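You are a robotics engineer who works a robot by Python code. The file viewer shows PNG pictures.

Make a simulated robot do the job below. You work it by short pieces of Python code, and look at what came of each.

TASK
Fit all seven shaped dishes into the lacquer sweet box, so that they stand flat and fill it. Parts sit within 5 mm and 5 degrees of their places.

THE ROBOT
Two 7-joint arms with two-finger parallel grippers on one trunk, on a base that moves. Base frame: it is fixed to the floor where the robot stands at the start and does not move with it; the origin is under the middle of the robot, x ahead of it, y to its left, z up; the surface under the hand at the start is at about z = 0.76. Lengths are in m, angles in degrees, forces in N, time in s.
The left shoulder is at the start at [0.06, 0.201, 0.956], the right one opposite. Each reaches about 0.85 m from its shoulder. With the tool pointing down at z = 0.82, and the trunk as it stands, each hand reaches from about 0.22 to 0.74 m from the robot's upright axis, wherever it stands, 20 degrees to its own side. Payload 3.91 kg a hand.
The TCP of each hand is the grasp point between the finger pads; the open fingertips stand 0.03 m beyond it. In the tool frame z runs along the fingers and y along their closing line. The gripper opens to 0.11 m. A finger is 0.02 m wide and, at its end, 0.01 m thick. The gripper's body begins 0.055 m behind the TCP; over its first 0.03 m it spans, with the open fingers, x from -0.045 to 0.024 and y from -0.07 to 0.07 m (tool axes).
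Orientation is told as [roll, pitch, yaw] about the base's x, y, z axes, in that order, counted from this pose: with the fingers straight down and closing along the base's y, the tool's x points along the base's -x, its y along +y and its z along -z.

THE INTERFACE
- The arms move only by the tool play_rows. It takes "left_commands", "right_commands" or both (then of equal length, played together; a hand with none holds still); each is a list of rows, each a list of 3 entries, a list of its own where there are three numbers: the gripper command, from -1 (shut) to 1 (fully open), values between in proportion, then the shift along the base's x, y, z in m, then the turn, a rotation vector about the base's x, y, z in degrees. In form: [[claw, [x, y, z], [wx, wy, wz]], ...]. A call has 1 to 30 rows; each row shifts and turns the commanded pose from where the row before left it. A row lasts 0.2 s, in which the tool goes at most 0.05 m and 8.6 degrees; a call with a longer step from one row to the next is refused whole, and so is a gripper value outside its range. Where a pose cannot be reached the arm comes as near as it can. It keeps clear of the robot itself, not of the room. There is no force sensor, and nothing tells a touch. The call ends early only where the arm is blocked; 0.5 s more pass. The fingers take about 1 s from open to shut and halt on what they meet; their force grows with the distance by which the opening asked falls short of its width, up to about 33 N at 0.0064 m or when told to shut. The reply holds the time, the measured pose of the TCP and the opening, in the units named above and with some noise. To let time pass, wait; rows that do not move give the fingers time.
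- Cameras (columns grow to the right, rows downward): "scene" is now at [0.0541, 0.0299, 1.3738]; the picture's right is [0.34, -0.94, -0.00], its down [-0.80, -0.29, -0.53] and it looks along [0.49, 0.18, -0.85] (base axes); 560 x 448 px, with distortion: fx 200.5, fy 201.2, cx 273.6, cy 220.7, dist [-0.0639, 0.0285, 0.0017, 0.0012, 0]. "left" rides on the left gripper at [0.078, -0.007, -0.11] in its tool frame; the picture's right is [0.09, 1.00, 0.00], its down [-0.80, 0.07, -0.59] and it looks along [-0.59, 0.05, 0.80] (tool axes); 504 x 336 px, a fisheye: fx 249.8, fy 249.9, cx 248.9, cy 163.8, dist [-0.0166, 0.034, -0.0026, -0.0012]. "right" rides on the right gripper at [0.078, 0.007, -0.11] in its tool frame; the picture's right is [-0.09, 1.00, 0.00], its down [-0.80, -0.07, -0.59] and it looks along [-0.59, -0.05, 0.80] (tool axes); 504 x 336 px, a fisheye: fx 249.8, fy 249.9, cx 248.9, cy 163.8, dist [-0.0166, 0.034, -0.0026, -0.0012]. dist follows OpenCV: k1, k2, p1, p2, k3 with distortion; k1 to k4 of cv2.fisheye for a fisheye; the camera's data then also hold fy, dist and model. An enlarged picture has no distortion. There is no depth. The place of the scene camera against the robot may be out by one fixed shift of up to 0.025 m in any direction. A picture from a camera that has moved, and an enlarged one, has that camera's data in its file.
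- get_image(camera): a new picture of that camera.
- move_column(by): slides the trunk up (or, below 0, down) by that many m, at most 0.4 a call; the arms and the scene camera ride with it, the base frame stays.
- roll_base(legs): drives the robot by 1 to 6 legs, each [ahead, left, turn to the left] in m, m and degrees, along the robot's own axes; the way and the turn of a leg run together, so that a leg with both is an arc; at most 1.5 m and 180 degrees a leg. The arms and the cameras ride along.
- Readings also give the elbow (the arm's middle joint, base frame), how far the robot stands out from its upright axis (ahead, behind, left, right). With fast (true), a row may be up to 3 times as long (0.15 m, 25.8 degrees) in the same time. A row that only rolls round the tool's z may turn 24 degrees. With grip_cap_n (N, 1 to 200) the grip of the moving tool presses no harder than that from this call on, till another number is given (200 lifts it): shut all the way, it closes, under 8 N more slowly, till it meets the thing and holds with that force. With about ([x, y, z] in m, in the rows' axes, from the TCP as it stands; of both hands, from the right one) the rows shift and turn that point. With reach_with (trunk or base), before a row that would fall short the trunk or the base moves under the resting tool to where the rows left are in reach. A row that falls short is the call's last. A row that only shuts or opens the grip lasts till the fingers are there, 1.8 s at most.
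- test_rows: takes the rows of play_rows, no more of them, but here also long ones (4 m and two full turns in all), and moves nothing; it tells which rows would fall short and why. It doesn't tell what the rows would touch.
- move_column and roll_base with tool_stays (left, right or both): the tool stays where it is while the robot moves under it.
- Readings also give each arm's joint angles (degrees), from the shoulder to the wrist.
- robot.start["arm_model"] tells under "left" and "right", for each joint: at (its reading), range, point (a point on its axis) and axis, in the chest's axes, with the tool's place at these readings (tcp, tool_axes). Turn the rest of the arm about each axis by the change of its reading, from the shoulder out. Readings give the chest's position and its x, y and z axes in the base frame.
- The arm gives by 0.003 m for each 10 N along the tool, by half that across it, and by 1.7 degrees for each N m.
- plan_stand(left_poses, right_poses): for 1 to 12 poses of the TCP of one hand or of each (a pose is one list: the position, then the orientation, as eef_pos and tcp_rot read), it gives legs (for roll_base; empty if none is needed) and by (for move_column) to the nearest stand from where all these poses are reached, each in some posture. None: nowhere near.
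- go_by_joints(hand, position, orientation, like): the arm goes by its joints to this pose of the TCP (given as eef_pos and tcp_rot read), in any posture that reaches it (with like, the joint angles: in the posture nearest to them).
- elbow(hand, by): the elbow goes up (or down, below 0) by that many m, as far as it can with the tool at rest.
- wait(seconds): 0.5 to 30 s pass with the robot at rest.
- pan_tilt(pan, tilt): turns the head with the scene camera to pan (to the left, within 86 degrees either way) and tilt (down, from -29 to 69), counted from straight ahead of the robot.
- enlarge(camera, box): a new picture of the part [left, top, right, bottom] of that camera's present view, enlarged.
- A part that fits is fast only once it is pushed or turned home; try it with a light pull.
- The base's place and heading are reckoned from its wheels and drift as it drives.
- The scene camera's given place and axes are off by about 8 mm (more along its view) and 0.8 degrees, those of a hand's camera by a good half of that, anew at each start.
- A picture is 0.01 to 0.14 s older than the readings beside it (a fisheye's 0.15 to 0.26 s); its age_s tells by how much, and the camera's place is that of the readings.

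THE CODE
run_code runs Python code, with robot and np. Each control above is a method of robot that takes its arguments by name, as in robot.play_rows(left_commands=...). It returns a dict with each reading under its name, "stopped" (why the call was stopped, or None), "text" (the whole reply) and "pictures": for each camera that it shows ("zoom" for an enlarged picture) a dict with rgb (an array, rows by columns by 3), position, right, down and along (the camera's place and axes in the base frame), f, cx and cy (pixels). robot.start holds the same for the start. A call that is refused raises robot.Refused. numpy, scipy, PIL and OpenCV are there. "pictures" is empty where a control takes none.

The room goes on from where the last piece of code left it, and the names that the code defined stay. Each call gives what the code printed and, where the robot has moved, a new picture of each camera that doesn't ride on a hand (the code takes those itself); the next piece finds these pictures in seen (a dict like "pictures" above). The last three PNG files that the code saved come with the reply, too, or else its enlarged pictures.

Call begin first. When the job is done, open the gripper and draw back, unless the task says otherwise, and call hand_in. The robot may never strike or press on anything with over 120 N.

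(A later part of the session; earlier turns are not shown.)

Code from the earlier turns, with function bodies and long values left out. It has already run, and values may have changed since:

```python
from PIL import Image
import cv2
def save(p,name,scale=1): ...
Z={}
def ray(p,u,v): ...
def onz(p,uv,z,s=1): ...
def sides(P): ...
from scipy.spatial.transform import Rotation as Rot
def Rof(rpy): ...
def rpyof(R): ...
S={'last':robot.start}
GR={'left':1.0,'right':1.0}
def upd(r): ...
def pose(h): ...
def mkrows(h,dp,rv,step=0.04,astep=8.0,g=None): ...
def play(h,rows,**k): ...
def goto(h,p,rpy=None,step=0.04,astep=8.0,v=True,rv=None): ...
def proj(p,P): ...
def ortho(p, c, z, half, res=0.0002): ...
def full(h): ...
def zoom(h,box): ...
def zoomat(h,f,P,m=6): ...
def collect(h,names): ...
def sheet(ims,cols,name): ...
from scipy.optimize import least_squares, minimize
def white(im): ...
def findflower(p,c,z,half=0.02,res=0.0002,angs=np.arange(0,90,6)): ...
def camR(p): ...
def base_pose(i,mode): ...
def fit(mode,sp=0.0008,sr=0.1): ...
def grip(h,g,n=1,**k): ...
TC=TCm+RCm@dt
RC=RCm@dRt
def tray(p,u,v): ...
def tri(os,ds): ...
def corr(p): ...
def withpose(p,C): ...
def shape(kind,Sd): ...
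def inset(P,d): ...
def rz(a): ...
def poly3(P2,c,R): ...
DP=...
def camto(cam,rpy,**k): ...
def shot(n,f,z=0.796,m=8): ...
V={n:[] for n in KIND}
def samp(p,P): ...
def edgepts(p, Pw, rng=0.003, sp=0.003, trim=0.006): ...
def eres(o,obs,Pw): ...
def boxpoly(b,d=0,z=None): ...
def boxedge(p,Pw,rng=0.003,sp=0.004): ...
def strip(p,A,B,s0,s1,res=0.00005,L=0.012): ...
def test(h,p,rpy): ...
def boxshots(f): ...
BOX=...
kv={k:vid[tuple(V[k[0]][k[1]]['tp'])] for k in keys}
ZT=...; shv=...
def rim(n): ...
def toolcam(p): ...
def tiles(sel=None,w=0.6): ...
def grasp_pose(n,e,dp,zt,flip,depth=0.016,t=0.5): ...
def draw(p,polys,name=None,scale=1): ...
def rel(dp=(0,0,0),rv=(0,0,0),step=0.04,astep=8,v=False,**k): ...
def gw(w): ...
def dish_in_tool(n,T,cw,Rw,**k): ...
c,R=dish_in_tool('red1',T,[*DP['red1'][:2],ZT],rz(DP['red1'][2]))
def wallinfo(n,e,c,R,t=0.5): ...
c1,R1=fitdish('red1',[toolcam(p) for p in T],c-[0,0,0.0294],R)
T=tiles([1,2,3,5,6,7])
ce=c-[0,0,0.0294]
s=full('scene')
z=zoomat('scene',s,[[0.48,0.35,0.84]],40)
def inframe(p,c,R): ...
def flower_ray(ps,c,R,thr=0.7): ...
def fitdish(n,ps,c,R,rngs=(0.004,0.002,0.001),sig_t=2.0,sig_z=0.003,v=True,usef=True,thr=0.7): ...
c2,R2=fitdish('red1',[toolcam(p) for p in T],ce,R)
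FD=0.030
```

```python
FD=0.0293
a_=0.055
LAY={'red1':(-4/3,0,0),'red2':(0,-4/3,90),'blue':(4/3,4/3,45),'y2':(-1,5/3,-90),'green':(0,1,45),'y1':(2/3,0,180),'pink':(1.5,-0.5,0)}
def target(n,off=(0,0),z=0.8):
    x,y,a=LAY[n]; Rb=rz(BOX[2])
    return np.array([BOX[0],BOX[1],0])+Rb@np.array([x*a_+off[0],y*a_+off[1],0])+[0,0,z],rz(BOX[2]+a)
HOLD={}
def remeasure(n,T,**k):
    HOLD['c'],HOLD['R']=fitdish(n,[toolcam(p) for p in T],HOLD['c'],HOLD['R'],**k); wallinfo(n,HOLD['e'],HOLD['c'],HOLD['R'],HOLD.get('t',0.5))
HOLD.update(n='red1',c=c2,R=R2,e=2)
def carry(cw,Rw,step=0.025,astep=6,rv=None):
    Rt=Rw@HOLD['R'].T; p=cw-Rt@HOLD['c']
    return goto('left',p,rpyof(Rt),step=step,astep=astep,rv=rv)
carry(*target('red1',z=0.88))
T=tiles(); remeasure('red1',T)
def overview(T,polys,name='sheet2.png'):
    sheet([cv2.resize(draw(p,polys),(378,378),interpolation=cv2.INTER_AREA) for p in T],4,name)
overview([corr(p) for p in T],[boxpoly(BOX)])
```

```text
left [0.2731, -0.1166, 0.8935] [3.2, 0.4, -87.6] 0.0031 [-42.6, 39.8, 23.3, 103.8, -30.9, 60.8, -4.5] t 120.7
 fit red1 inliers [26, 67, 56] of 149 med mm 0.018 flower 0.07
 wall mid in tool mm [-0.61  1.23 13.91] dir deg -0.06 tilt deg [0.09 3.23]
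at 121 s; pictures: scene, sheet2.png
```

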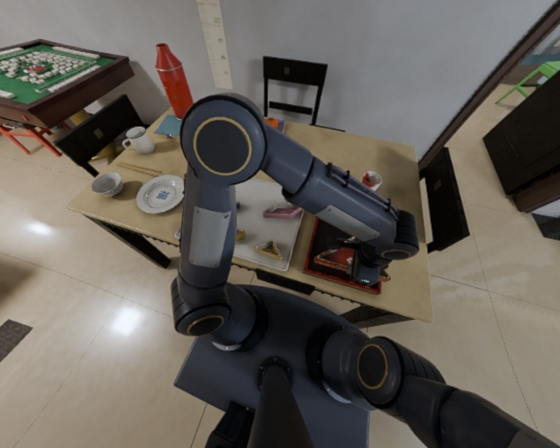

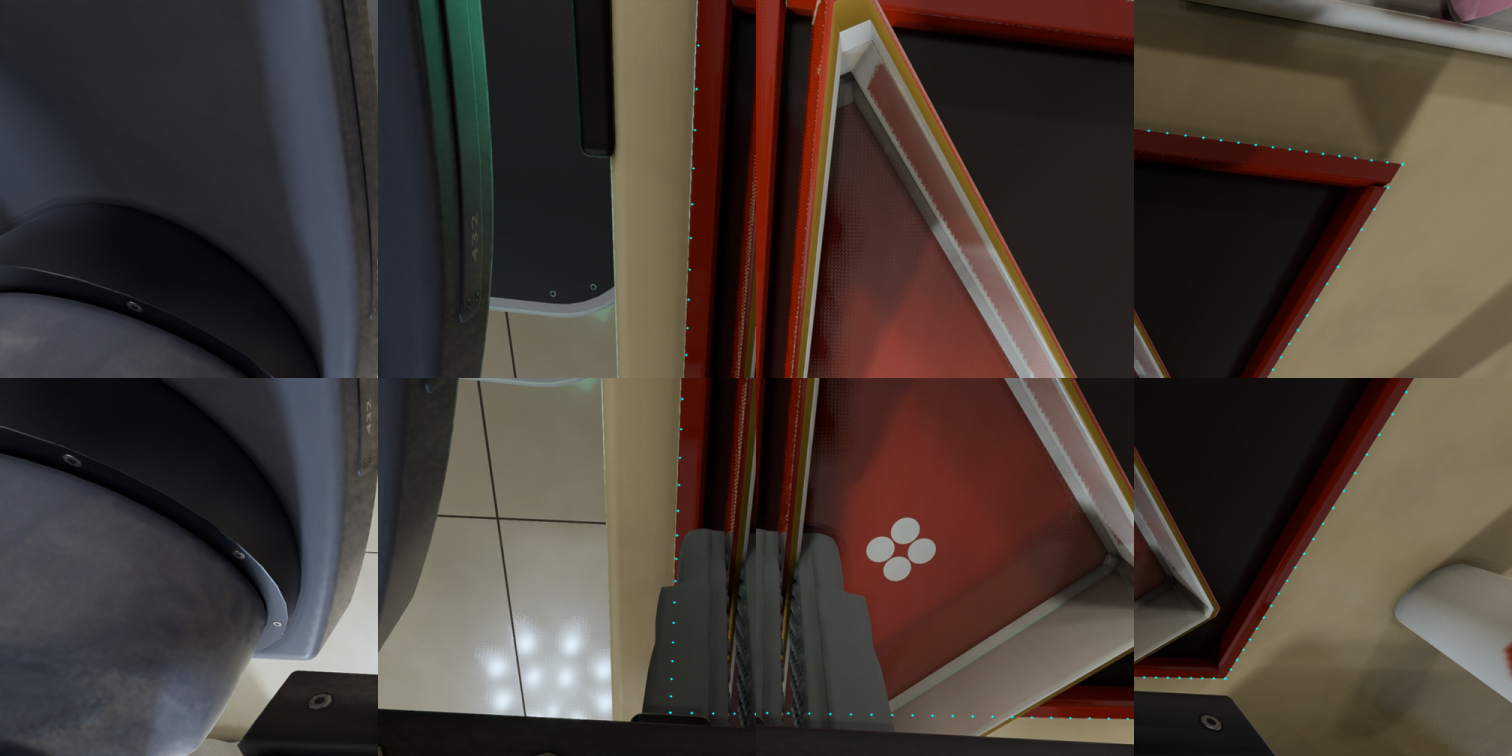

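```python
def boxedge2(p,Pw,rng=0.003,sp=0.004,nmin=-0.02):
    q=dict(p); out=[]; ds=0.0001; s=np.arange(-rng-0.001,rng+0.001+1e-9,ds)
    for e in range(4):
        A,B=Pw[e],Pw[(e+1)%4]; L=np.linalg.norm(B-A); t=(B-A)/L; N=np.cross([0,0,1],t)
        if (p['position']-A)@N<nmin: continue
        for u in np.arange(0.014,L-0.014,sp):
            Q=A+t*(u+np.array([-.0006,0,.0006]))[:,None,None]+s[None,:,None]*N
            c,ok=samp(p,Q)
            if not ok.all(): continue
            c=c.mean(0)+3; w=c[:,1]/c[:,0]; k=8; idx=np.arange(10,len(s)-10)
            sc=(w[idx-k]-w[idx+k])*(w[idx+k]<0.55)*(w[idx-k]<0.95)*(c[idx-k,2]/c[idx-k,0]<0.85)
            if sc.max()<0.3: continue
            j=idx[sc.argmax()]; lo=max(j-10,0); g=np.clip(-np.diff(c[lo:j+11,1]),0,None)**2
            if g.sum()<=0: continue
            off=(g*(s[lo:lo+len(g)]+ds/2)).sum()/g.sum()
            d=A+t*u+off*N-p['position']; out.append((e,d/np.linalg.norm(d)))
    return out
PLACED={}
def rob(r,fs): return np.sign(r)*fs*np.sqrt(np.log1p((r/fs)**2))
def refine(T,use=None,v=True,free=0.0004):
    # camera pose from the box edges (and placed dishes); returns C=(pos,R), dish poses
    Tc=[corr(p) for p in T]; o0=Tc[0]['position']; Rc0=camR(Tc[0])
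    use=list(PLACED) if use is None else use
    x=np.zeros(6+3*len(use))
    def cam(x): return o0+x[:3],Rot.from_rotvec(x[3:6]).as_matrix()@Rc0
    def dpoly(x,j): 
        d=PLACED[use[j]]; q=x[6+3*j:9+3*j]; return poly3(rim(use[j]),[d[0]+q[0],d[1]+q[1],d[3]],rz(d[2]+q[2]*1e3))
    for rng in (0.003,0.0012):
        C=cam(x); Tw=[withpose(p,C) for p in T]
        tocam=lambda ob:[(e,C[1].T@d) for e,d in ob]
        eb=tocam(sum([boxedge2(p,boxpoly(BOX),rng) for p in Tw],[]))
        ed=[tocam(sum([edgepts(p,dpoly(x,j),min(rng,0.002)) for p in Tw],[])) for j in range(len(use))]
        def parts(x):
            o_,Rm=cam(x); f=lambda ob,P: eres(o_,[(e,Rm@d) for e,d in ob],P) if len(ob) else np.zeros(0)
            return [f(eb,boxpoly(BOX))]+[f(ed[j],dpoly(x,j)) for j in range(len(use))]
        def res(x):
            return np.r_[rob(np.concatenate(parts(x))/0.0003,max(0.7,rng/0.0015)),x[:3]/0.0005,x[3:6]/np.radians(0.08),x[6:]/free]
        x=least_squares(res,x,x_scale=1e-3).x
    if v:
        pr=parts(x); print(' cam shift mm',(x[:3]*1e3).round(2),'deg',np.degrees(x[3:6]).round(2))
        for nm,ob,r in zip(['box']+use,[eb]+ed,pr):
            e=np.array([a for a,b in ob]); j=None if nm=='box' else use.index(nm)
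            print('  ',nm,{int(k):(int((e==k).sum()),round(float(np.median(r[e==k])*1e3),2)) for k in sorted(set(e))},'' if j is None else (x[6+3*j:9+3*j]*1e3).round(2))
    D={n:np.array(PLACED[n])+np.r_[x[6+3*j:8+3*j],x[8+3*j]*1e3,0] for j,n in enumerate(use)}
    return cam(x),D
def toolfromcam(C):
    Rt=C[1]@RC.T; return C[0]-Rt@TC,Rt
def held_world(C):
    tp,Rt=toolfromcam(C); return tp+Rt@HOLD['c'],Rt@HOLD['R']
def err(C,cw,Rw,v=True):
    c,R=held_world(C); tp,Rt=toolfromcam(C)
    rv=Rot.from_matrix(Rw@R.T).as_rotvec(degrees=True); Rn=Rw@HOLD['R'].T; dp=cw-Rn@HOLD['c']-tp
    if v: print(' dish at',c,'err to target mm',((cw-c)*1e3).round(2),'deg',rv.round(2))
    return dp,rv
def servo(n,cw,Rw,iters=2,tol=(0.00035,0.2)):
    for i in range(iters+1):
        T=tiles(); remeasure(n,T); C,D=refine(T); dp,rv=err(C,cw,Rw)
        c,_=held_world(C)
        if i==iters or (np.linalg.norm((cw-c)[:2])<tol[0] and abs(rv[2])<tol[1] and np.linalg.norm(rv[:2])<0.5): break
        rel(dp,rv,step=0.01)
    return T,C,D
carry(*target('red1',z=0.827),step=0.015)
T,C,D=servo('red1',*target('red1',z=0.825))
overview([withpose(p,C) for p in T],[boxpoly(BOX)])
```

```text
left [0.2721, -0.1141, 0.8397] [3.2, 0.0, -87.6] 0.0031 [-43.0, 44.7, 20.2, 108.0, -35.1, 51.8, -1.1] t 122.5
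 fit red1 inliers [26, 67, 56] of 149 med mm 0.012 flower 0.07
 wall mid in tool mm [-0.59  1.22 13.83] dir deg -0.07 tilt deg [0.06 3.26]
 cam shift mm [0.14 0.64 0.27] deg [ 0.03 -0.03  0.03]
   box {1: (66, 0.0), 2: (41, -0.01), 3: (31, 0.02)} 
 dish at [ 0.3088 -0.1129  0.827 ] err to target mm [-0.07 -0.69 -2.03] deg [ 0.08 -0.02 -0.11]
 fit red1 inliers [26, 67, 56] of 149 med mm 0.012 flower 0.07
 wall mid in tool mm [-0.59  1.22 13.85] dir deg -0.06 tilt deg [0.07 3.25]
 cam shift mm [ 0.65 -0.69 -0.57] deg [ 0.01  0.   -0.06]
   box {1: (65, -0.0), 2: (40, 0.01), 3: (30, 0.02)} 
 dish at [ 0.3082 -0.113   0.8247] err to target mm [ 0.6  -0.58  0.29] deg [ 0.11  0.   -0.08]
 fit red1 inliers [26, 67, 56] of 149 med mm 0.014 flower 0.06
 wall mid in tool mm [-0.57  1.22 13.86] dir deg -0.06 tilt deg [0.1  3.24]
 cam shift mm [ 0.51 -0.21  0.2 ] deg [-0.   -0.06 -0.03]
   box {1: (66, -0.0), 2: (40, 0.01), 3: (31, -0.0)} 
 dish at [ 0.3092 -0.114   0.8252] err to target mm [-0.41  0.48 -0.22] deg [-0.1   0.27  0.4 ]
at 125 s; pictures: scene, sheet2.png
```

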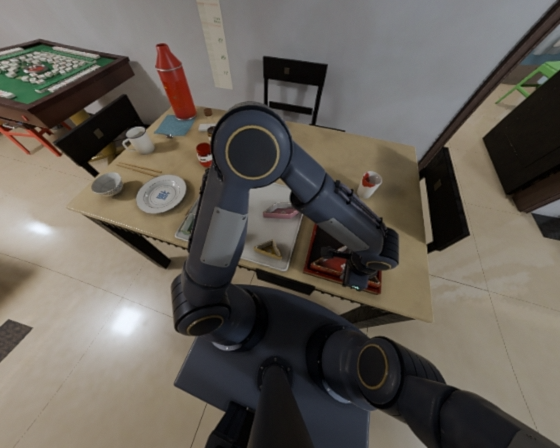

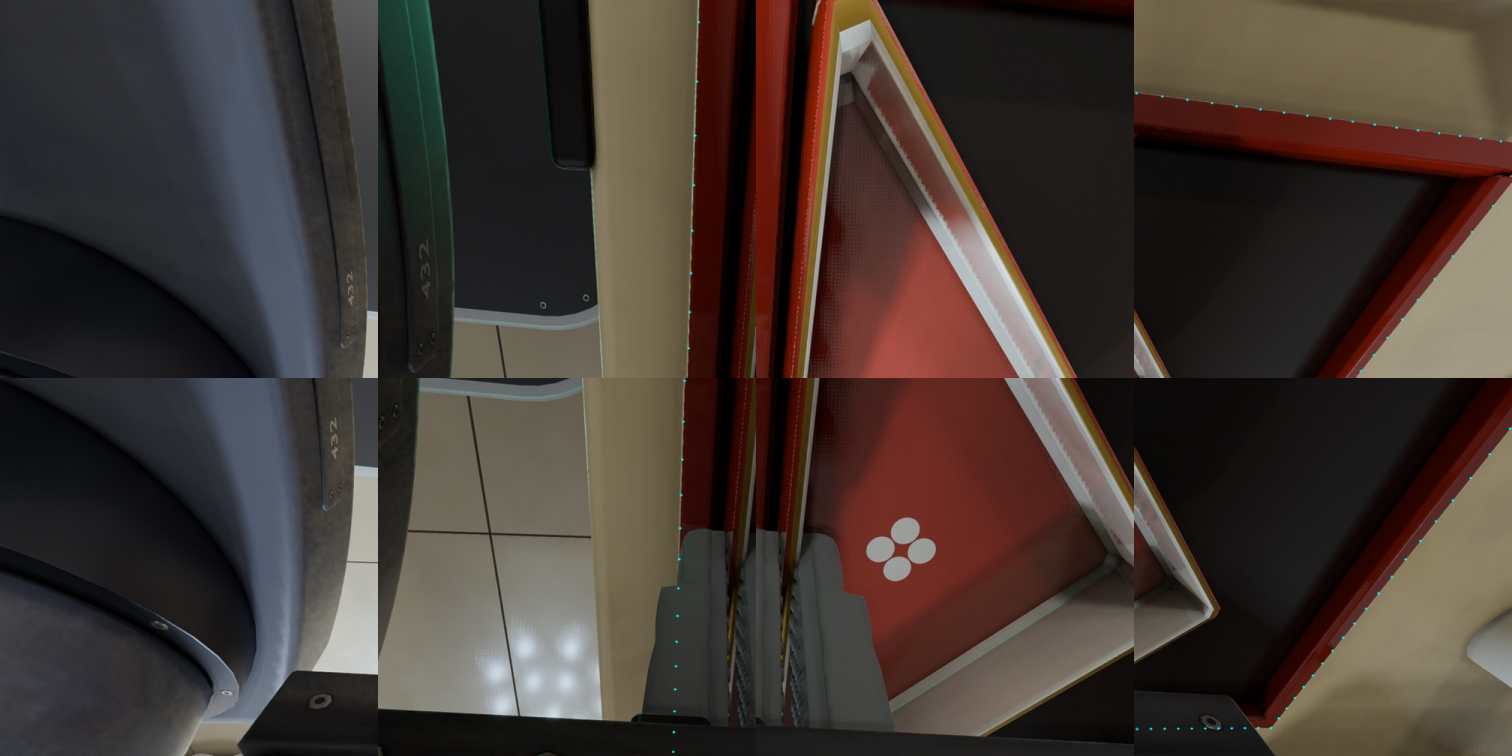

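```python
def stepto(n,C,z,off=(0,0),gain=1.0,rg=1.0):
    cw,Rw=target(n,off,z); dp,rv=err(C,cw,Rw,False); dp[:2]*=gain
    rel(dp,rv*rg,step=0.004)
    T=tiles(); remeasure(n,T); C,D=refine(T); err(C,cw,Rw); return T,C,D
T,C,D=stepto('red1',C,0.814,gain=0.7,rg=0.7)
T,C,D=stepto('red1',C,0.808,gain=0.5,rg=0.5)
overview([withpose(p,C) for p in T],[boxpoly(BOX)])
```

```text
fit red1 inliers [26, 67, 56] of 149 med mm 0.012 flower 0.07
 wall mid in tool mm [-0.58  1.22 13.88] dir deg -0.06 tilt deg [0.1  3.23]
 cam shift mm [ 0.17 -0.07 -0.41] deg [-0.04  0.03  0.01]
   box {1: (54, 0.01), 2: (37, 0.0), 3: (28, 0.02)} 
 dish at [ 0.309  -0.1131  0.8139] err to target mm [-0.21 -0.49  0.05] deg [-0.18  0.08 -0.11]
 fit red1 inliers [26, 67, 56] of 149 med mm 0.011 flower 0.07
 wall mid in tool mm [-0.59  1.22 13.85] dir deg -0.07 tilt deg [0.08 3.24]
 cam shift mm [ 1.05 -0.55 -0.82] deg [-0.02  0.01 -0.02]
   box {1: (46, 0.01), 2: (35, 0.01), 3: (28, 0.03)} 
 dish at [ 0.309  -0.1138  0.8078] err to target mm [-0.24  0.25  0.18] deg [ 0.21  0.02 -0.12]
at 128 s; pictures: scene, sheet2.png
```

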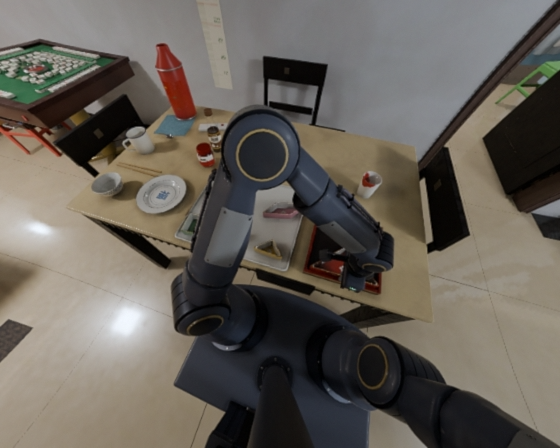

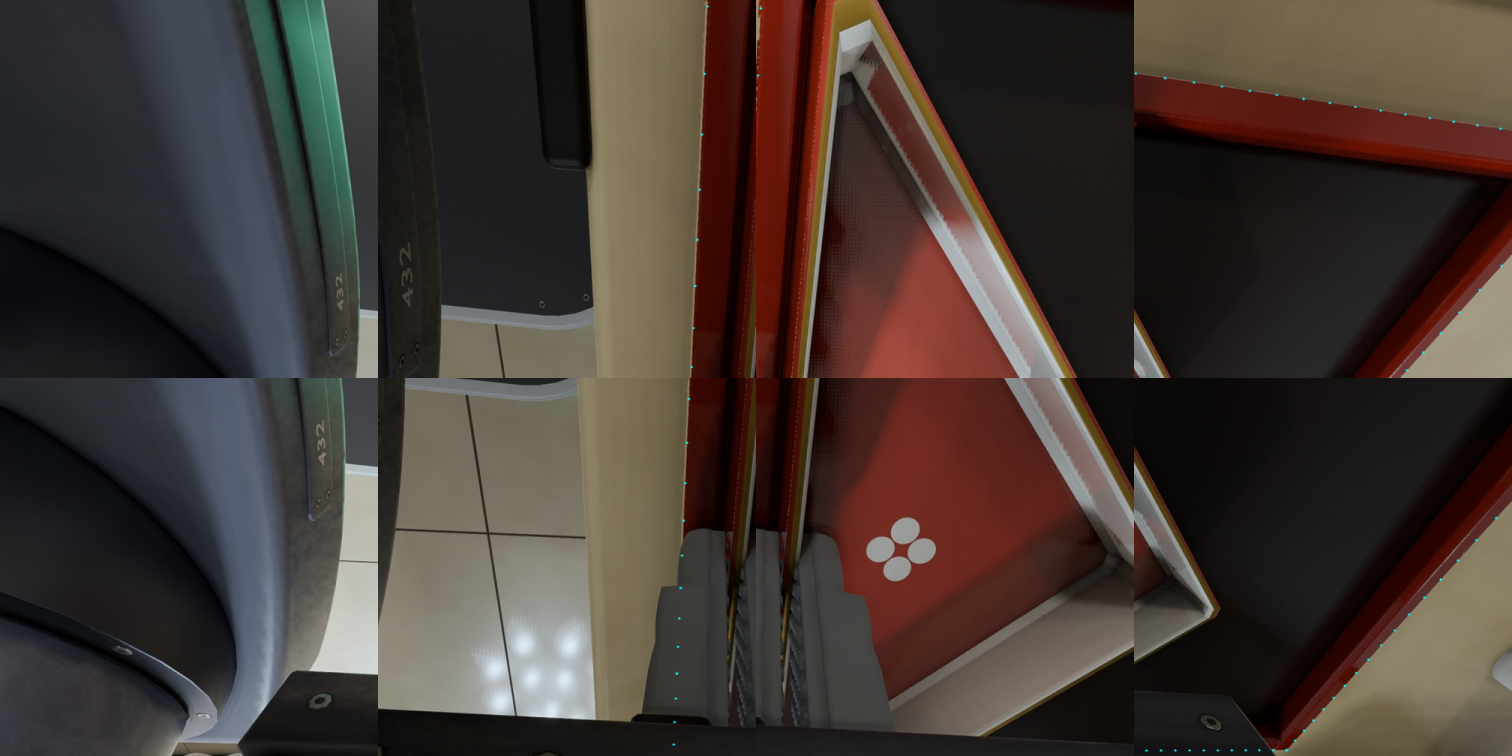

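```python
T,C,D=stepto('red1',C,0.8052,gain=0.5,rg=0.3)
save(T[1],'a.png',1.5)
```

```text
fit red1 inliers [26, 67, 55] of 149 med mm 0.012 flower 0.07
 wall mid in tool mm [-0.59  1.22 13.85] dir deg -0.07 tilt deg [0.08 3.22]
 cam shift mm [ 0.72  0.24 -0.27] deg [-0.02 -0.01  0.02]
   box {1: (43, 0.01), 2: (34, -0.0), 3: (28, 0.03)} 
 dish at [ 0.3093 -0.1137  0.8053] err to target mm [-0.57  0.12 -0.14] deg [ 0.18  0.14 -0.12]
at 129 s; pictures: scene, a.png
```

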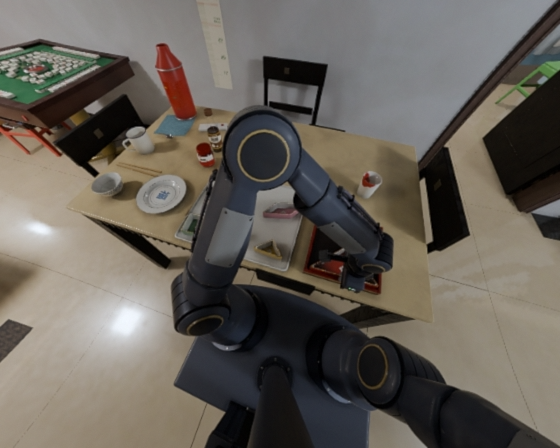

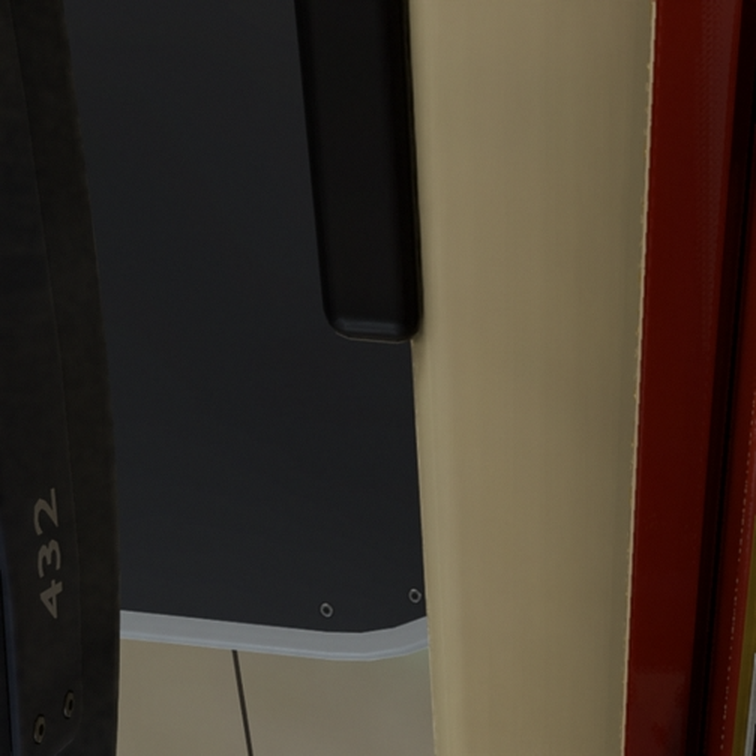

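```python
T,C,D=stepto('red1',C,0.8040,off=(-0.0002,0),gain=1,rg=0.0)
```

```text
fit red1 inliers [26, 67, 56] of 149 med mm 0.012 flower 0.06
 wall mid in tool mm [-0.59  1.21 13.85] dir deg -0.03 tilt deg [0.07 3.16]
 cam shift mm [ 0.19 -0.73  0.13] deg [-0.07 -0.05  0.03]
   box {1: (40, -0.0), 2: (35, 0.02), 3: (27, -0.0)} 
 dish at [ 0.3082 -0.1137  0.8056] err to target mm [ 0.41  0.09 -1.58] deg [0.24 0.31 0.05]
at 130 s; pictures: scene, 413_zoom.png, 414_zoom.png, 415_zoom.png
```

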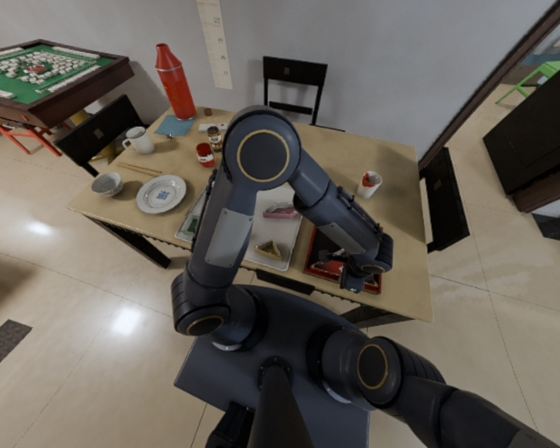

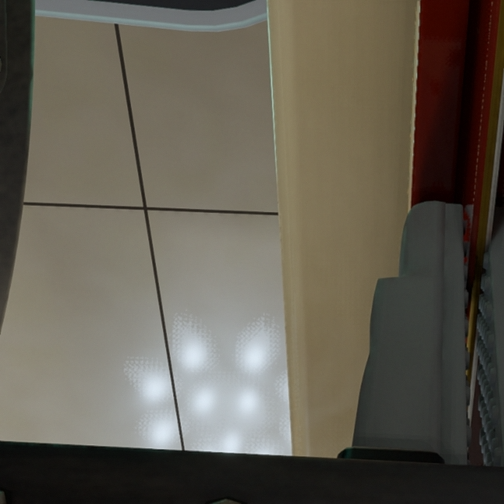

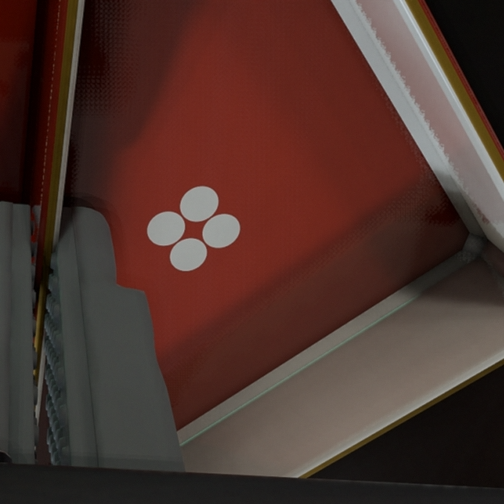

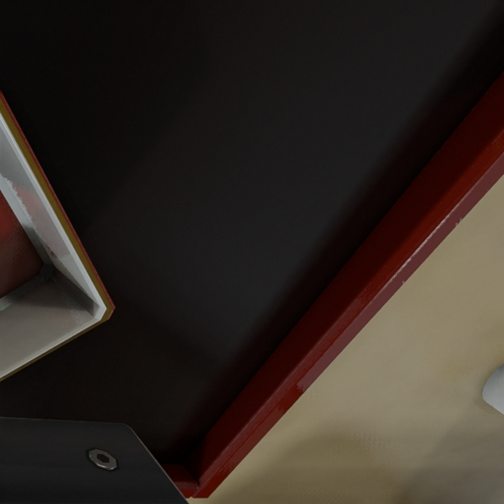

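```python
def release(n,C,up=0.05):
    c,R=held_world(C); PLACED[n]=[c[0],c[1],np.degrees(np.arctan2(R[1,0],R[0,0])),ZB]
    print(grip('left',gw(0.014))); robot.wait(seconds=0.5)
    rel([0,0,0.022],step=0.008); rel([0,0,up],step=0.03)
def report():
    Rb=rz(BOX[2])
    for n,d in PLACED.items():
        cw,_=target(n); e=Rb.T@(np.array([d[0],d[1],0.8])-cw)
        print(n,'off mm',(e[:2]*1e3).round(2),'deg',round((d[2]-BOX[2]-LAY[n][2]+180)%360-180,2))
ZB=0.8055
release('red1',C)
T=tiles(); C,D=refine(T,free=0.002); PLACED.update(D); report()
c,R=fitdish('red1',[withpose(p,C) for p in T],[*PLACED['red1'][:2],ZB],rz(PLACED['red1'][2])); print(c,np.degrees(R[:2,2]))
overview([withpose(p,C) for p in T],[boxpoly(BOX)])
```

```text
0.014
 cam shift mm [ 0.91  0.14 -0.14] deg [-0.02 -0.11 -0.01]
   box {0: (52, -0.03), 1: (76, -0.0), 2: (36, -0.02), 3: (39, 0.01)} 
   red1 {0: (36, 0.07), 1: (54, 0.02), 2: (128, 0.01)} [ 0.09 -0.16  0.08]
red1 off mm [-0.53 -0.24] deg 0.04
 fit red1 inliers [34, 54, 129] of 219 med mm 0.019 flower 0.01
[ 0.3082 -0.1138  0.8058] [ 0.0042 -0.2282]
at 134 s; pictures: scene, sheet2.png
```

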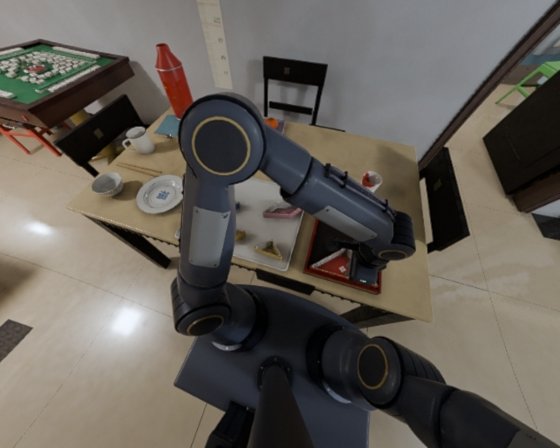

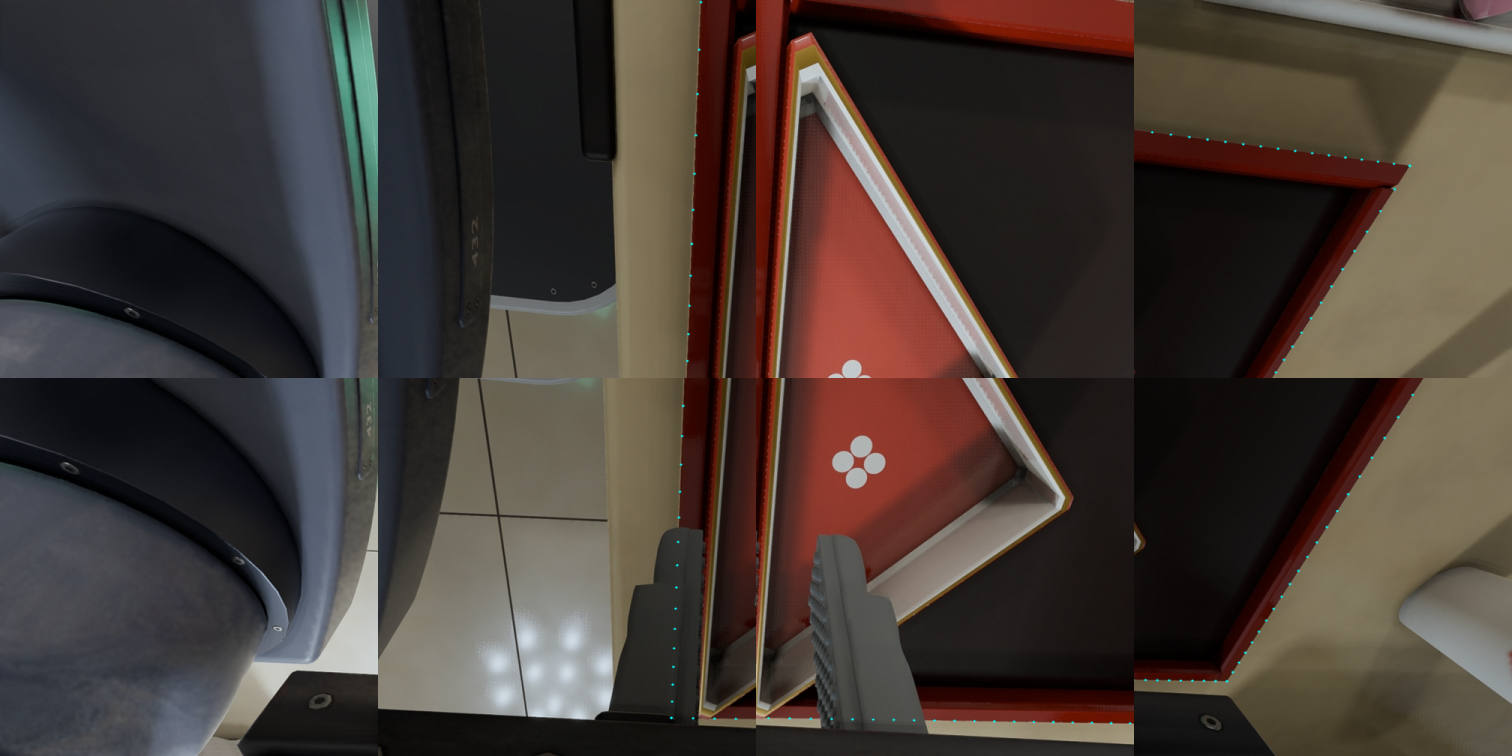

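```python
ZB=0.8056; PLACED['red1'][3]=ZB
P=onz(Z['far'],[[210,243],[543,217],[580,447]],0.79,1.6); fl=onz(Z['far'],[[441,353]],0.76,1.6)
hyp=P[0]-P[2]; ya=np.degrees(np.arctan2(hyp[1],hyp[0]))-90; print(P,fl,ya)
rel([0,0,0.06])
goto('left',[0.45,0.2,0.97],[0,0,-100],v=False)
goto('left',[0.675,0.325,0.92],[0,0,ya-90])
T=tiles(); f=corr(full('left'))
save(f,'l.png',2)
def mosaic(Tc,c,z,half,res):
    n=int(round(2*half/res)); out=np.zeros((n,n,3),np.uint8)
    for p in Tc:
        m=ortho(p,c,z,half,res); q=dict(p); q['rgb']=np.full(p['rgb'].shape,255,np.uint8); k=ortho(q,c,z,half,res)[...,0]>254
        out[k]=m[k]
    return out
Image.fromarray(mosaic([corr(p) for p in T],[0.72,0.32],0.795,0.15,0.0003)).save('a.png')
```

```text
[[0.7142 0.4127 0.79  ]
 [0.7765 0.288  0.79  ]
 [0.6524 0.2285 0.79  ]] [[0.7163 0.312  0.76  ]] -18.566293090258895
left [0.6742, 0.3244, 0.9194] [-0.1, 0.0, -108.6] 0.014 [6.6, 67.4, 13.5, 9.5, -33.2, 101.0, -117.3] t 140.2
at 141 s; pictures: scene, l.png, a.png
```

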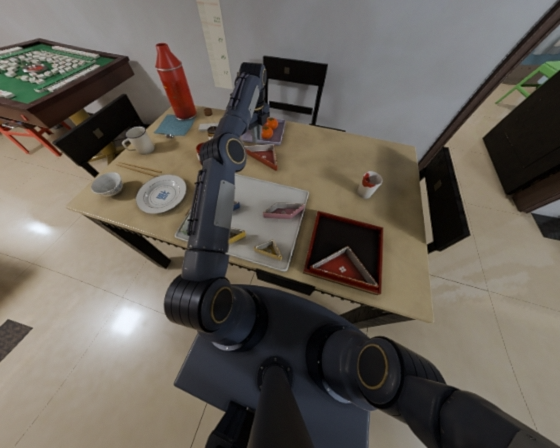

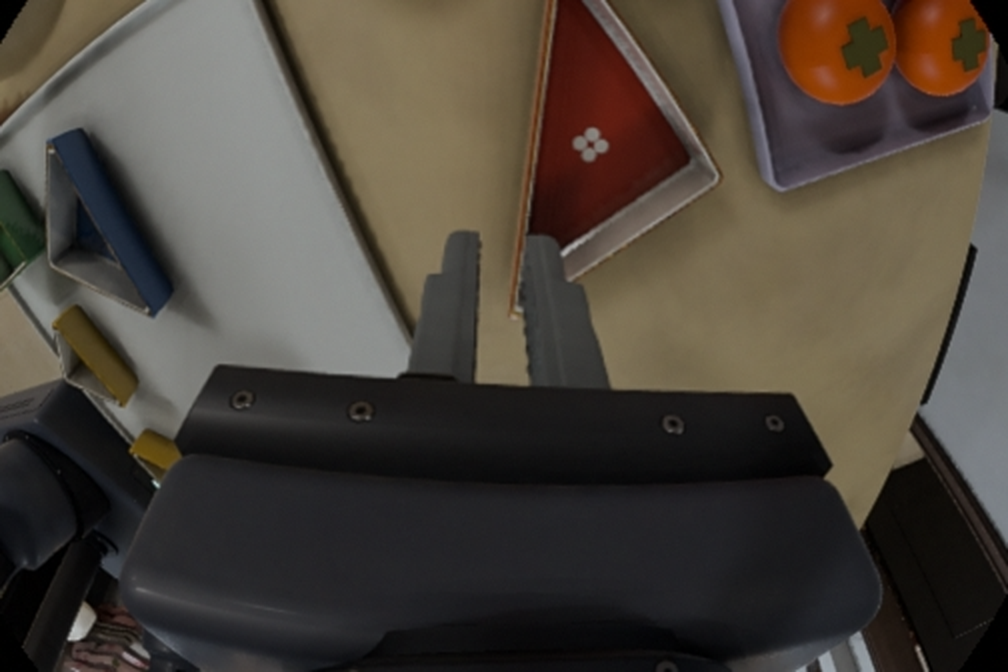

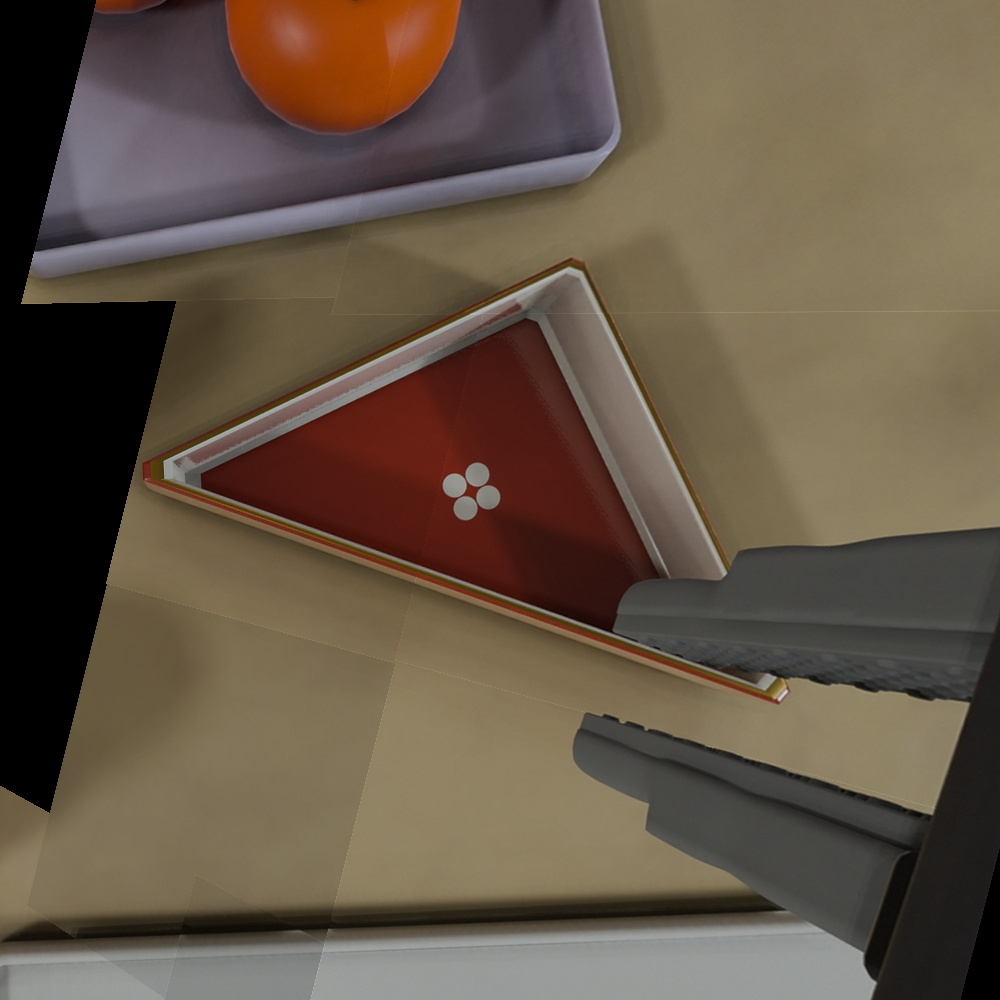

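```python
Tc=[corr(p) for p in T]
c,R=fitdish('red2',Tc,[0.727,0.318,0.795],rz(-19.1),sig_t=0.3,sig_z=0.01); print(c,np.degrees(R[:2,2]))
DP['red2']=[c[0],c[1],np.degrees(np.arctan2(R[1,0],R[0,0]))]; ZT2=c[2]
gp,gy=grasp_pose('red2',2,DP['red2'],ZT2,0); print(gp,gy)
for dz in (0.05,0.03,0): print(test('left',gp+[0,0,dz],[0,0,gy]))
print(S['last']['text'])
```

```text
fit red2 inliers [36, 66, 77] of 179 med mm 0.018 flower 0.02
[0.7262 0.3193 0.7947] [-0.0708 -0.1258]
[0.6941 0.3306 0.8087] -109.36950058065953
left hand would fall short: row 1 (row 1: joint 4 at its end (1 is at the shoulder); short by 0.022 m and 0.0 degrees; the last pose is in reach with the trunk moved by 0.05 m; with reach_with the robot looks for a place from which the rows are in reach)
every row is in reach
every row is in reach
t: 140.8
left_eef_pos: [0.6744, 0.3248, 0.9194]
left_tcp_rot: [-0.1, 0.1, -108.6]
left_width: 0.014
left_joint angles: [6.6, 67.3, 13.5, 9.9, -33.2, 100.8, -117.1]
left_elbow: [0.3706, 0.2789, 1.0674]
right_eef_pos: [0.2199, -0.4997, 1.0619]
right_tcp_rot: [0.2, 0.1, 0.1]
right_width: 0.1101
right_joint angles: [3.5, -15.4, -31.5, 90.4, -24.1, 90.6, -37.9]
right_elbow: [-0.0316, -0.3076, 1.2619]
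trunk travel left (down, up): [-0.4, 0.19]
robot x, y, heading: [-0.0018, 0.0036, 0.0]
stands out: [0.735, 0.287, 0.426, 0.569]
chest position: [0.0019, -0.0001, 0.9561]
chest axes: [[1.0, 0.0, -0.0017], [0.0, 1.0, 0.0003], [0.0017, -0.0003, 1.0]]
head pan, tilt: [19.7, 58.2]
at 141 s; pictures: scene
```

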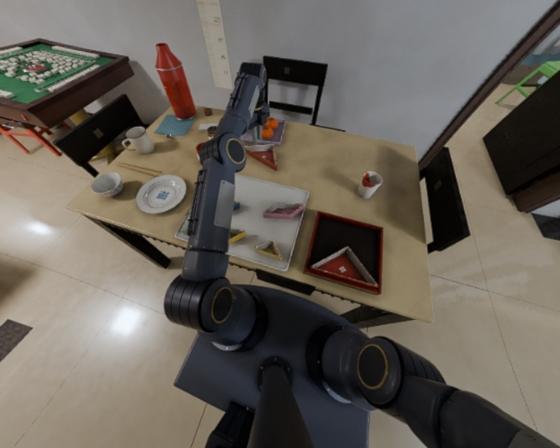

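```python
rel([-0.04,-0.01,-0.02])
r=upd(robot.move_column(by=0.07)); print(r['stopped'],r['left_eef_pos'],r['chest position'])
for dz in (0.06,0.03,0): print(test('left',gp+[0,0,dz],[0,0,gy]))
GR['left']=gw(0.018)
goto('left',gp+[-0.03,-0.005,0.07],[0,0,gy]); goto('left',gp+[0,0,0.03],[0,0,gy],step=0.015)
T=tiles([1,2,3,5,6,7]); c,R=dish_in_tool('red2',T,[*DP['red2'][:2],ZT2],rz(DP['red2'][2])); wallinfo('red2',2,c,R)
```

```text
None [0.6343, 0.3148, 0.9688] [0.0019, -0.0008, 1.0242]
every row is in reach
every row is in reach
every row is in reach
left [0.6643, 0.326, 0.8786] [0.4, -0.2, -109.6] 0.0177 [13.6, 63.5, 14.5, 36.7, -33.1, 79.4, -111.0] t 144.1
left [0.6941, 0.3283, 0.8394] [-0.4, -0.1, -109.2] 0.0177 [11.5, 79.1, 13.8, 11.2, -33.4, 87.2, -117.5] t 145.3
 fit red2 inliers [28, 70, 109] of 207 med mm 0.024 flower 0.04
 wall mid in tool mm [ 0.38 -0.01 45.1 ] dir deg 0.15 tilt deg [ 0.11 -0.39]
at 146 s; pictures: scene, 460_zoom.png, 461_zoom.png, 462_zoom.png
```

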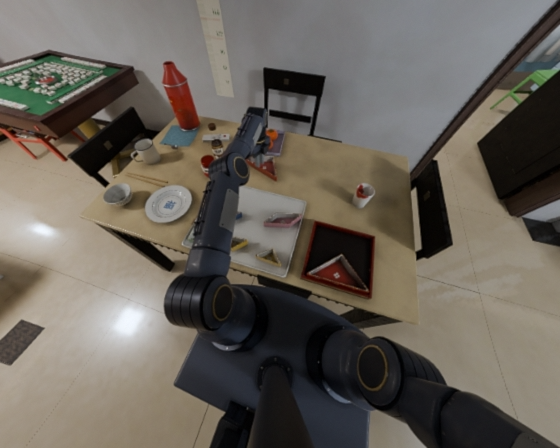

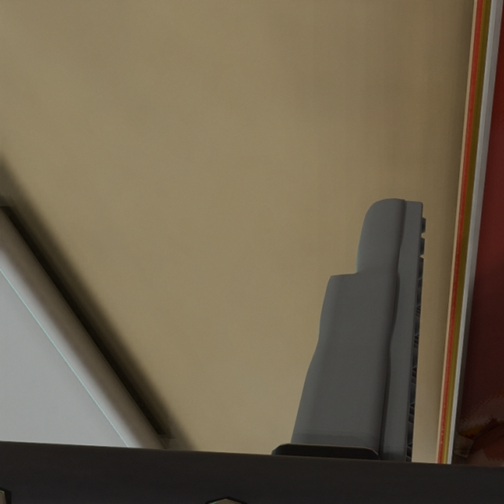

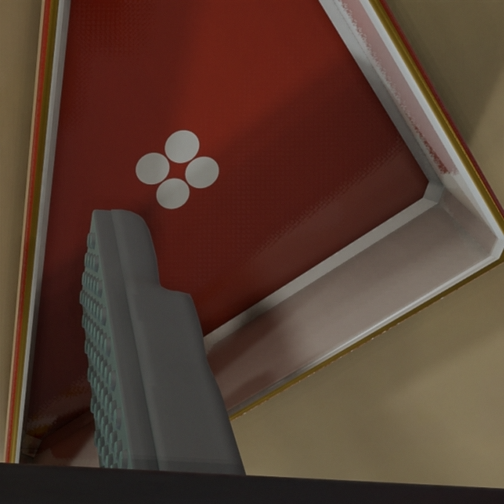

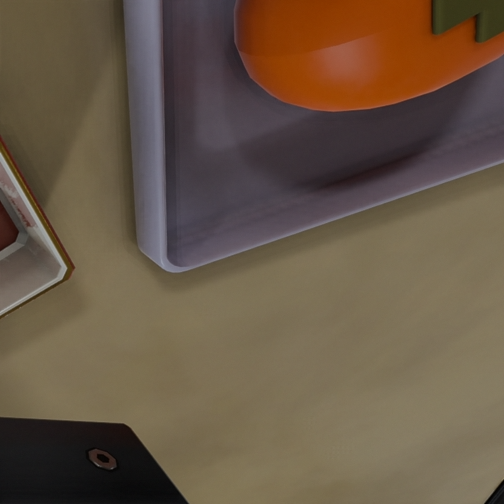

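```python
def pinch(n,e,c,R,t=0.5,zr=0.0142):
    m,d=wallinfo(n,e,c,R,t); tp,tR=pose('left')
    sh=np.array([m[0],m[1],m[2]-zr]); rel(tR@sh,step=0.008,v=True)
    w=grip('left',-1); print('width',w)
    HOLD.clear(); HOLD.update(n=n,e=e,t=t,c=c-sh,R=R)
pinch('red2',2,c,R)
rel([-0.002,-0.001,0.02],step=0.007,v=True)
rel([-0.05,-0.018,0.05],step=0.02,v=True)
T=tiles(); remeasure('red2',T,sig_t=4)
overview([toolcam(p) for p in T],[poly3(rim('red2'),HOLD['c'],HOLD['R'])])
```

```text
wall mid in tool mm [ 0.38 -0.01 45.1 ] dir deg 0.15 tilt deg [ 0.11 -0.39]
[0.6947, 0.3311, 0.8079] [-0.3, 0.0, -109.2] 0.0177
width 0.0026
[0.6929, 0.3303, 0.8282] [-0.5, -0.1, -109.2] 0.0026
[0.6427, 0.3111, 0.8786] [-0.5, -0.1, -109.2] 0.0026
 fit red2 inliers [26, 68, 51] of 152 med mm 0.014 flower 0.06
 wall mid in tool mm [ 0.19  1.17 14.48] dir deg -0.08 tilt deg [0.04 3.23]
at 151 s; pictures: scene, sheet2.png
```

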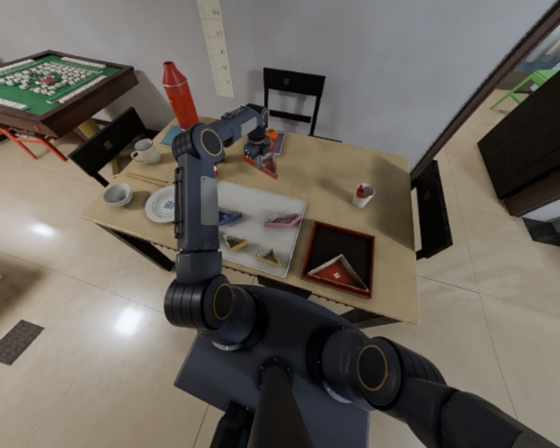

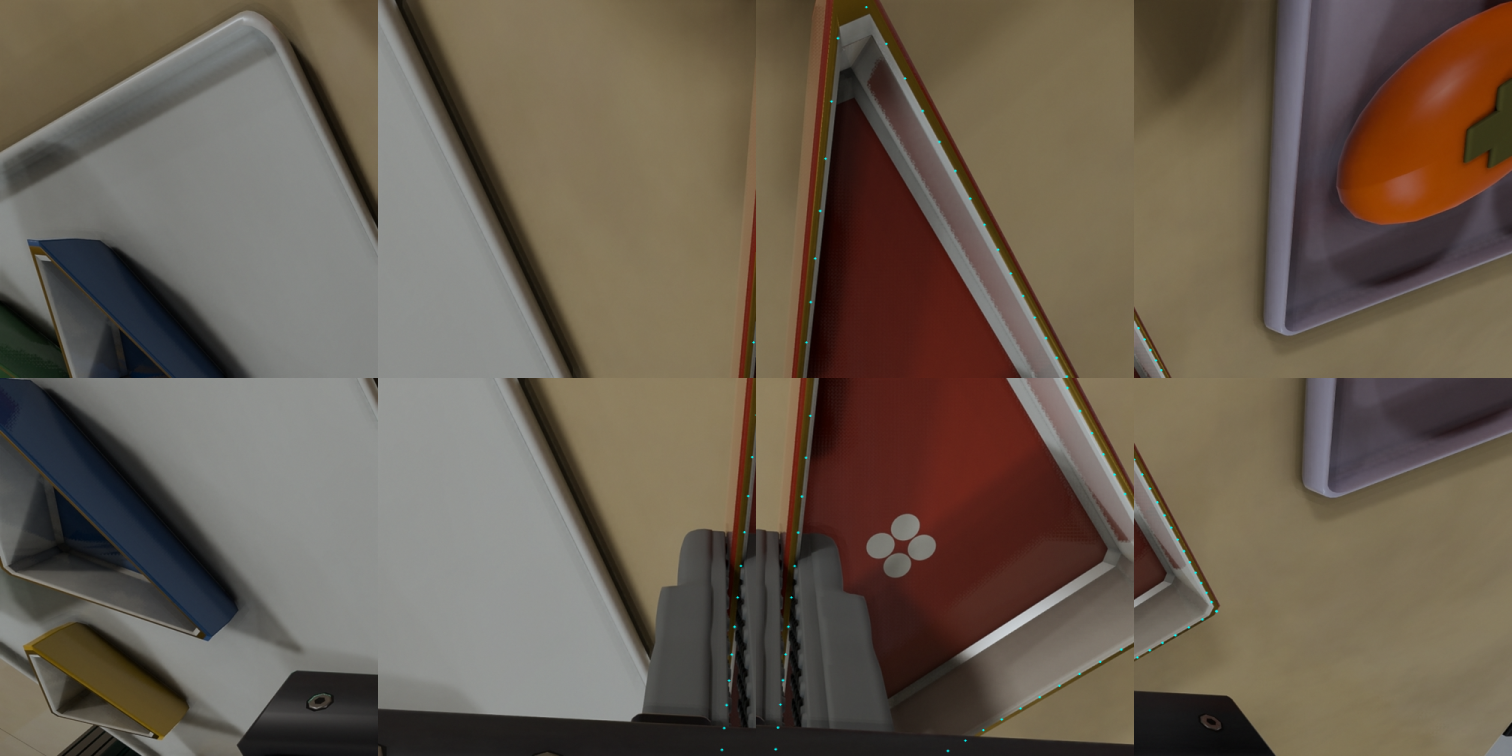

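```python
c,R=HOLD['c'],HOLD['R']
carry(np.array([0.52,0.24,0.91]),rz(20),step=0.03)
carry(np.array([0.42,0.05,0.91]),rz(92.3),step=0.03)
carry(*target('red2',(0.0015,-0.0005),z=0.88),step=0.03)
carry(*target('red2',(0.0015,-0.0005),z=0.846),step=0.015)
T,C,D=servo('red2',*target('red2',(0.0015,-0.0005),z=0.844),iters=1,tol=(0.0007,0.35))
overview([withpose(p,C) for p in T],[boxpoly(BOX)])
```

```text
left [0.4843, 0.2268, 0.9232] [3.4, 0.2, -70.1] 0.0026 [1.7, 29.3, 5.2, 98.1, -30.3, 54.4, -49.6] t 152.5
left [0.4231, 0.0143, 0.9258] [3.6, -0.1, 2.0] 0.0026 [-35.9, 39.3, -5.9, 98.2, -19.5, 56.7, 45.7] t 155.5
left [0.3864, -0.2207, 0.8952] [2.8, 0.1, 2.4] 0.0026 [-52.7, 66.8, 0.0, 65.9, -14.6, 66.6, 63.4] t 157.7
left [0.3877, -0.2211, 0.8595] [3.3, 0.3, 2.5] 0.0026 [-52.0, 70.1, -0.5, 66.3, -14.9, 63.2, 63.4] t 159.2
 fit red2 inliers [26, 68, 51] of 150 med mm 0.025 flower 0.06
 wall mid in tool mm [ 0.03  1.14 14.16] dir deg -0.17 tilt deg [-0.33  3.4 ]
 cam shift mm [ 0.71  0.97 -0.29] deg [ 0.04  0.01 -0.03]
   box {0: (39, 0.04), 2: (62, -0.01), 3: (25, -0.01)} 
   red1 {0: (25, -1.31), 1: (77, -0.01), 2: (52, -0.02)} [-0.5   1.07 -0.15]
 dish at [ 0.3881 -0.1833  0.8457] err to target mm [-1.6  -1.07 -1.74] deg [ 0.05 -0.63 -0.35]
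 fit red2 inliers [26, 68, 50] of 150 med mm 0.026 flower 0.06
 wall mid in tool mm [ 0.02  1.15 14.18] dir deg -0.18 tilt deg [-0.35  3.39]
 cam shift mm [0.16 0.71 0.09] deg [ 0.04 -0.03  0.02]
   box {0: (36, 0.03), 2: (63, -0.0), 3: (24, -0.01)} 
   red1 {0: (22, -1.39), 1: (77, -0.01), 2: (52, -0.01)} [-0.39  1.02 -0.12]
 dish at [ 0.3865 -0.1839  0.8437] err to target mm [ 0.02 -0.41  0.35] deg [-0.12 -0.06  0.41]
at 161 s; pictures: scene, sheet2.png
```

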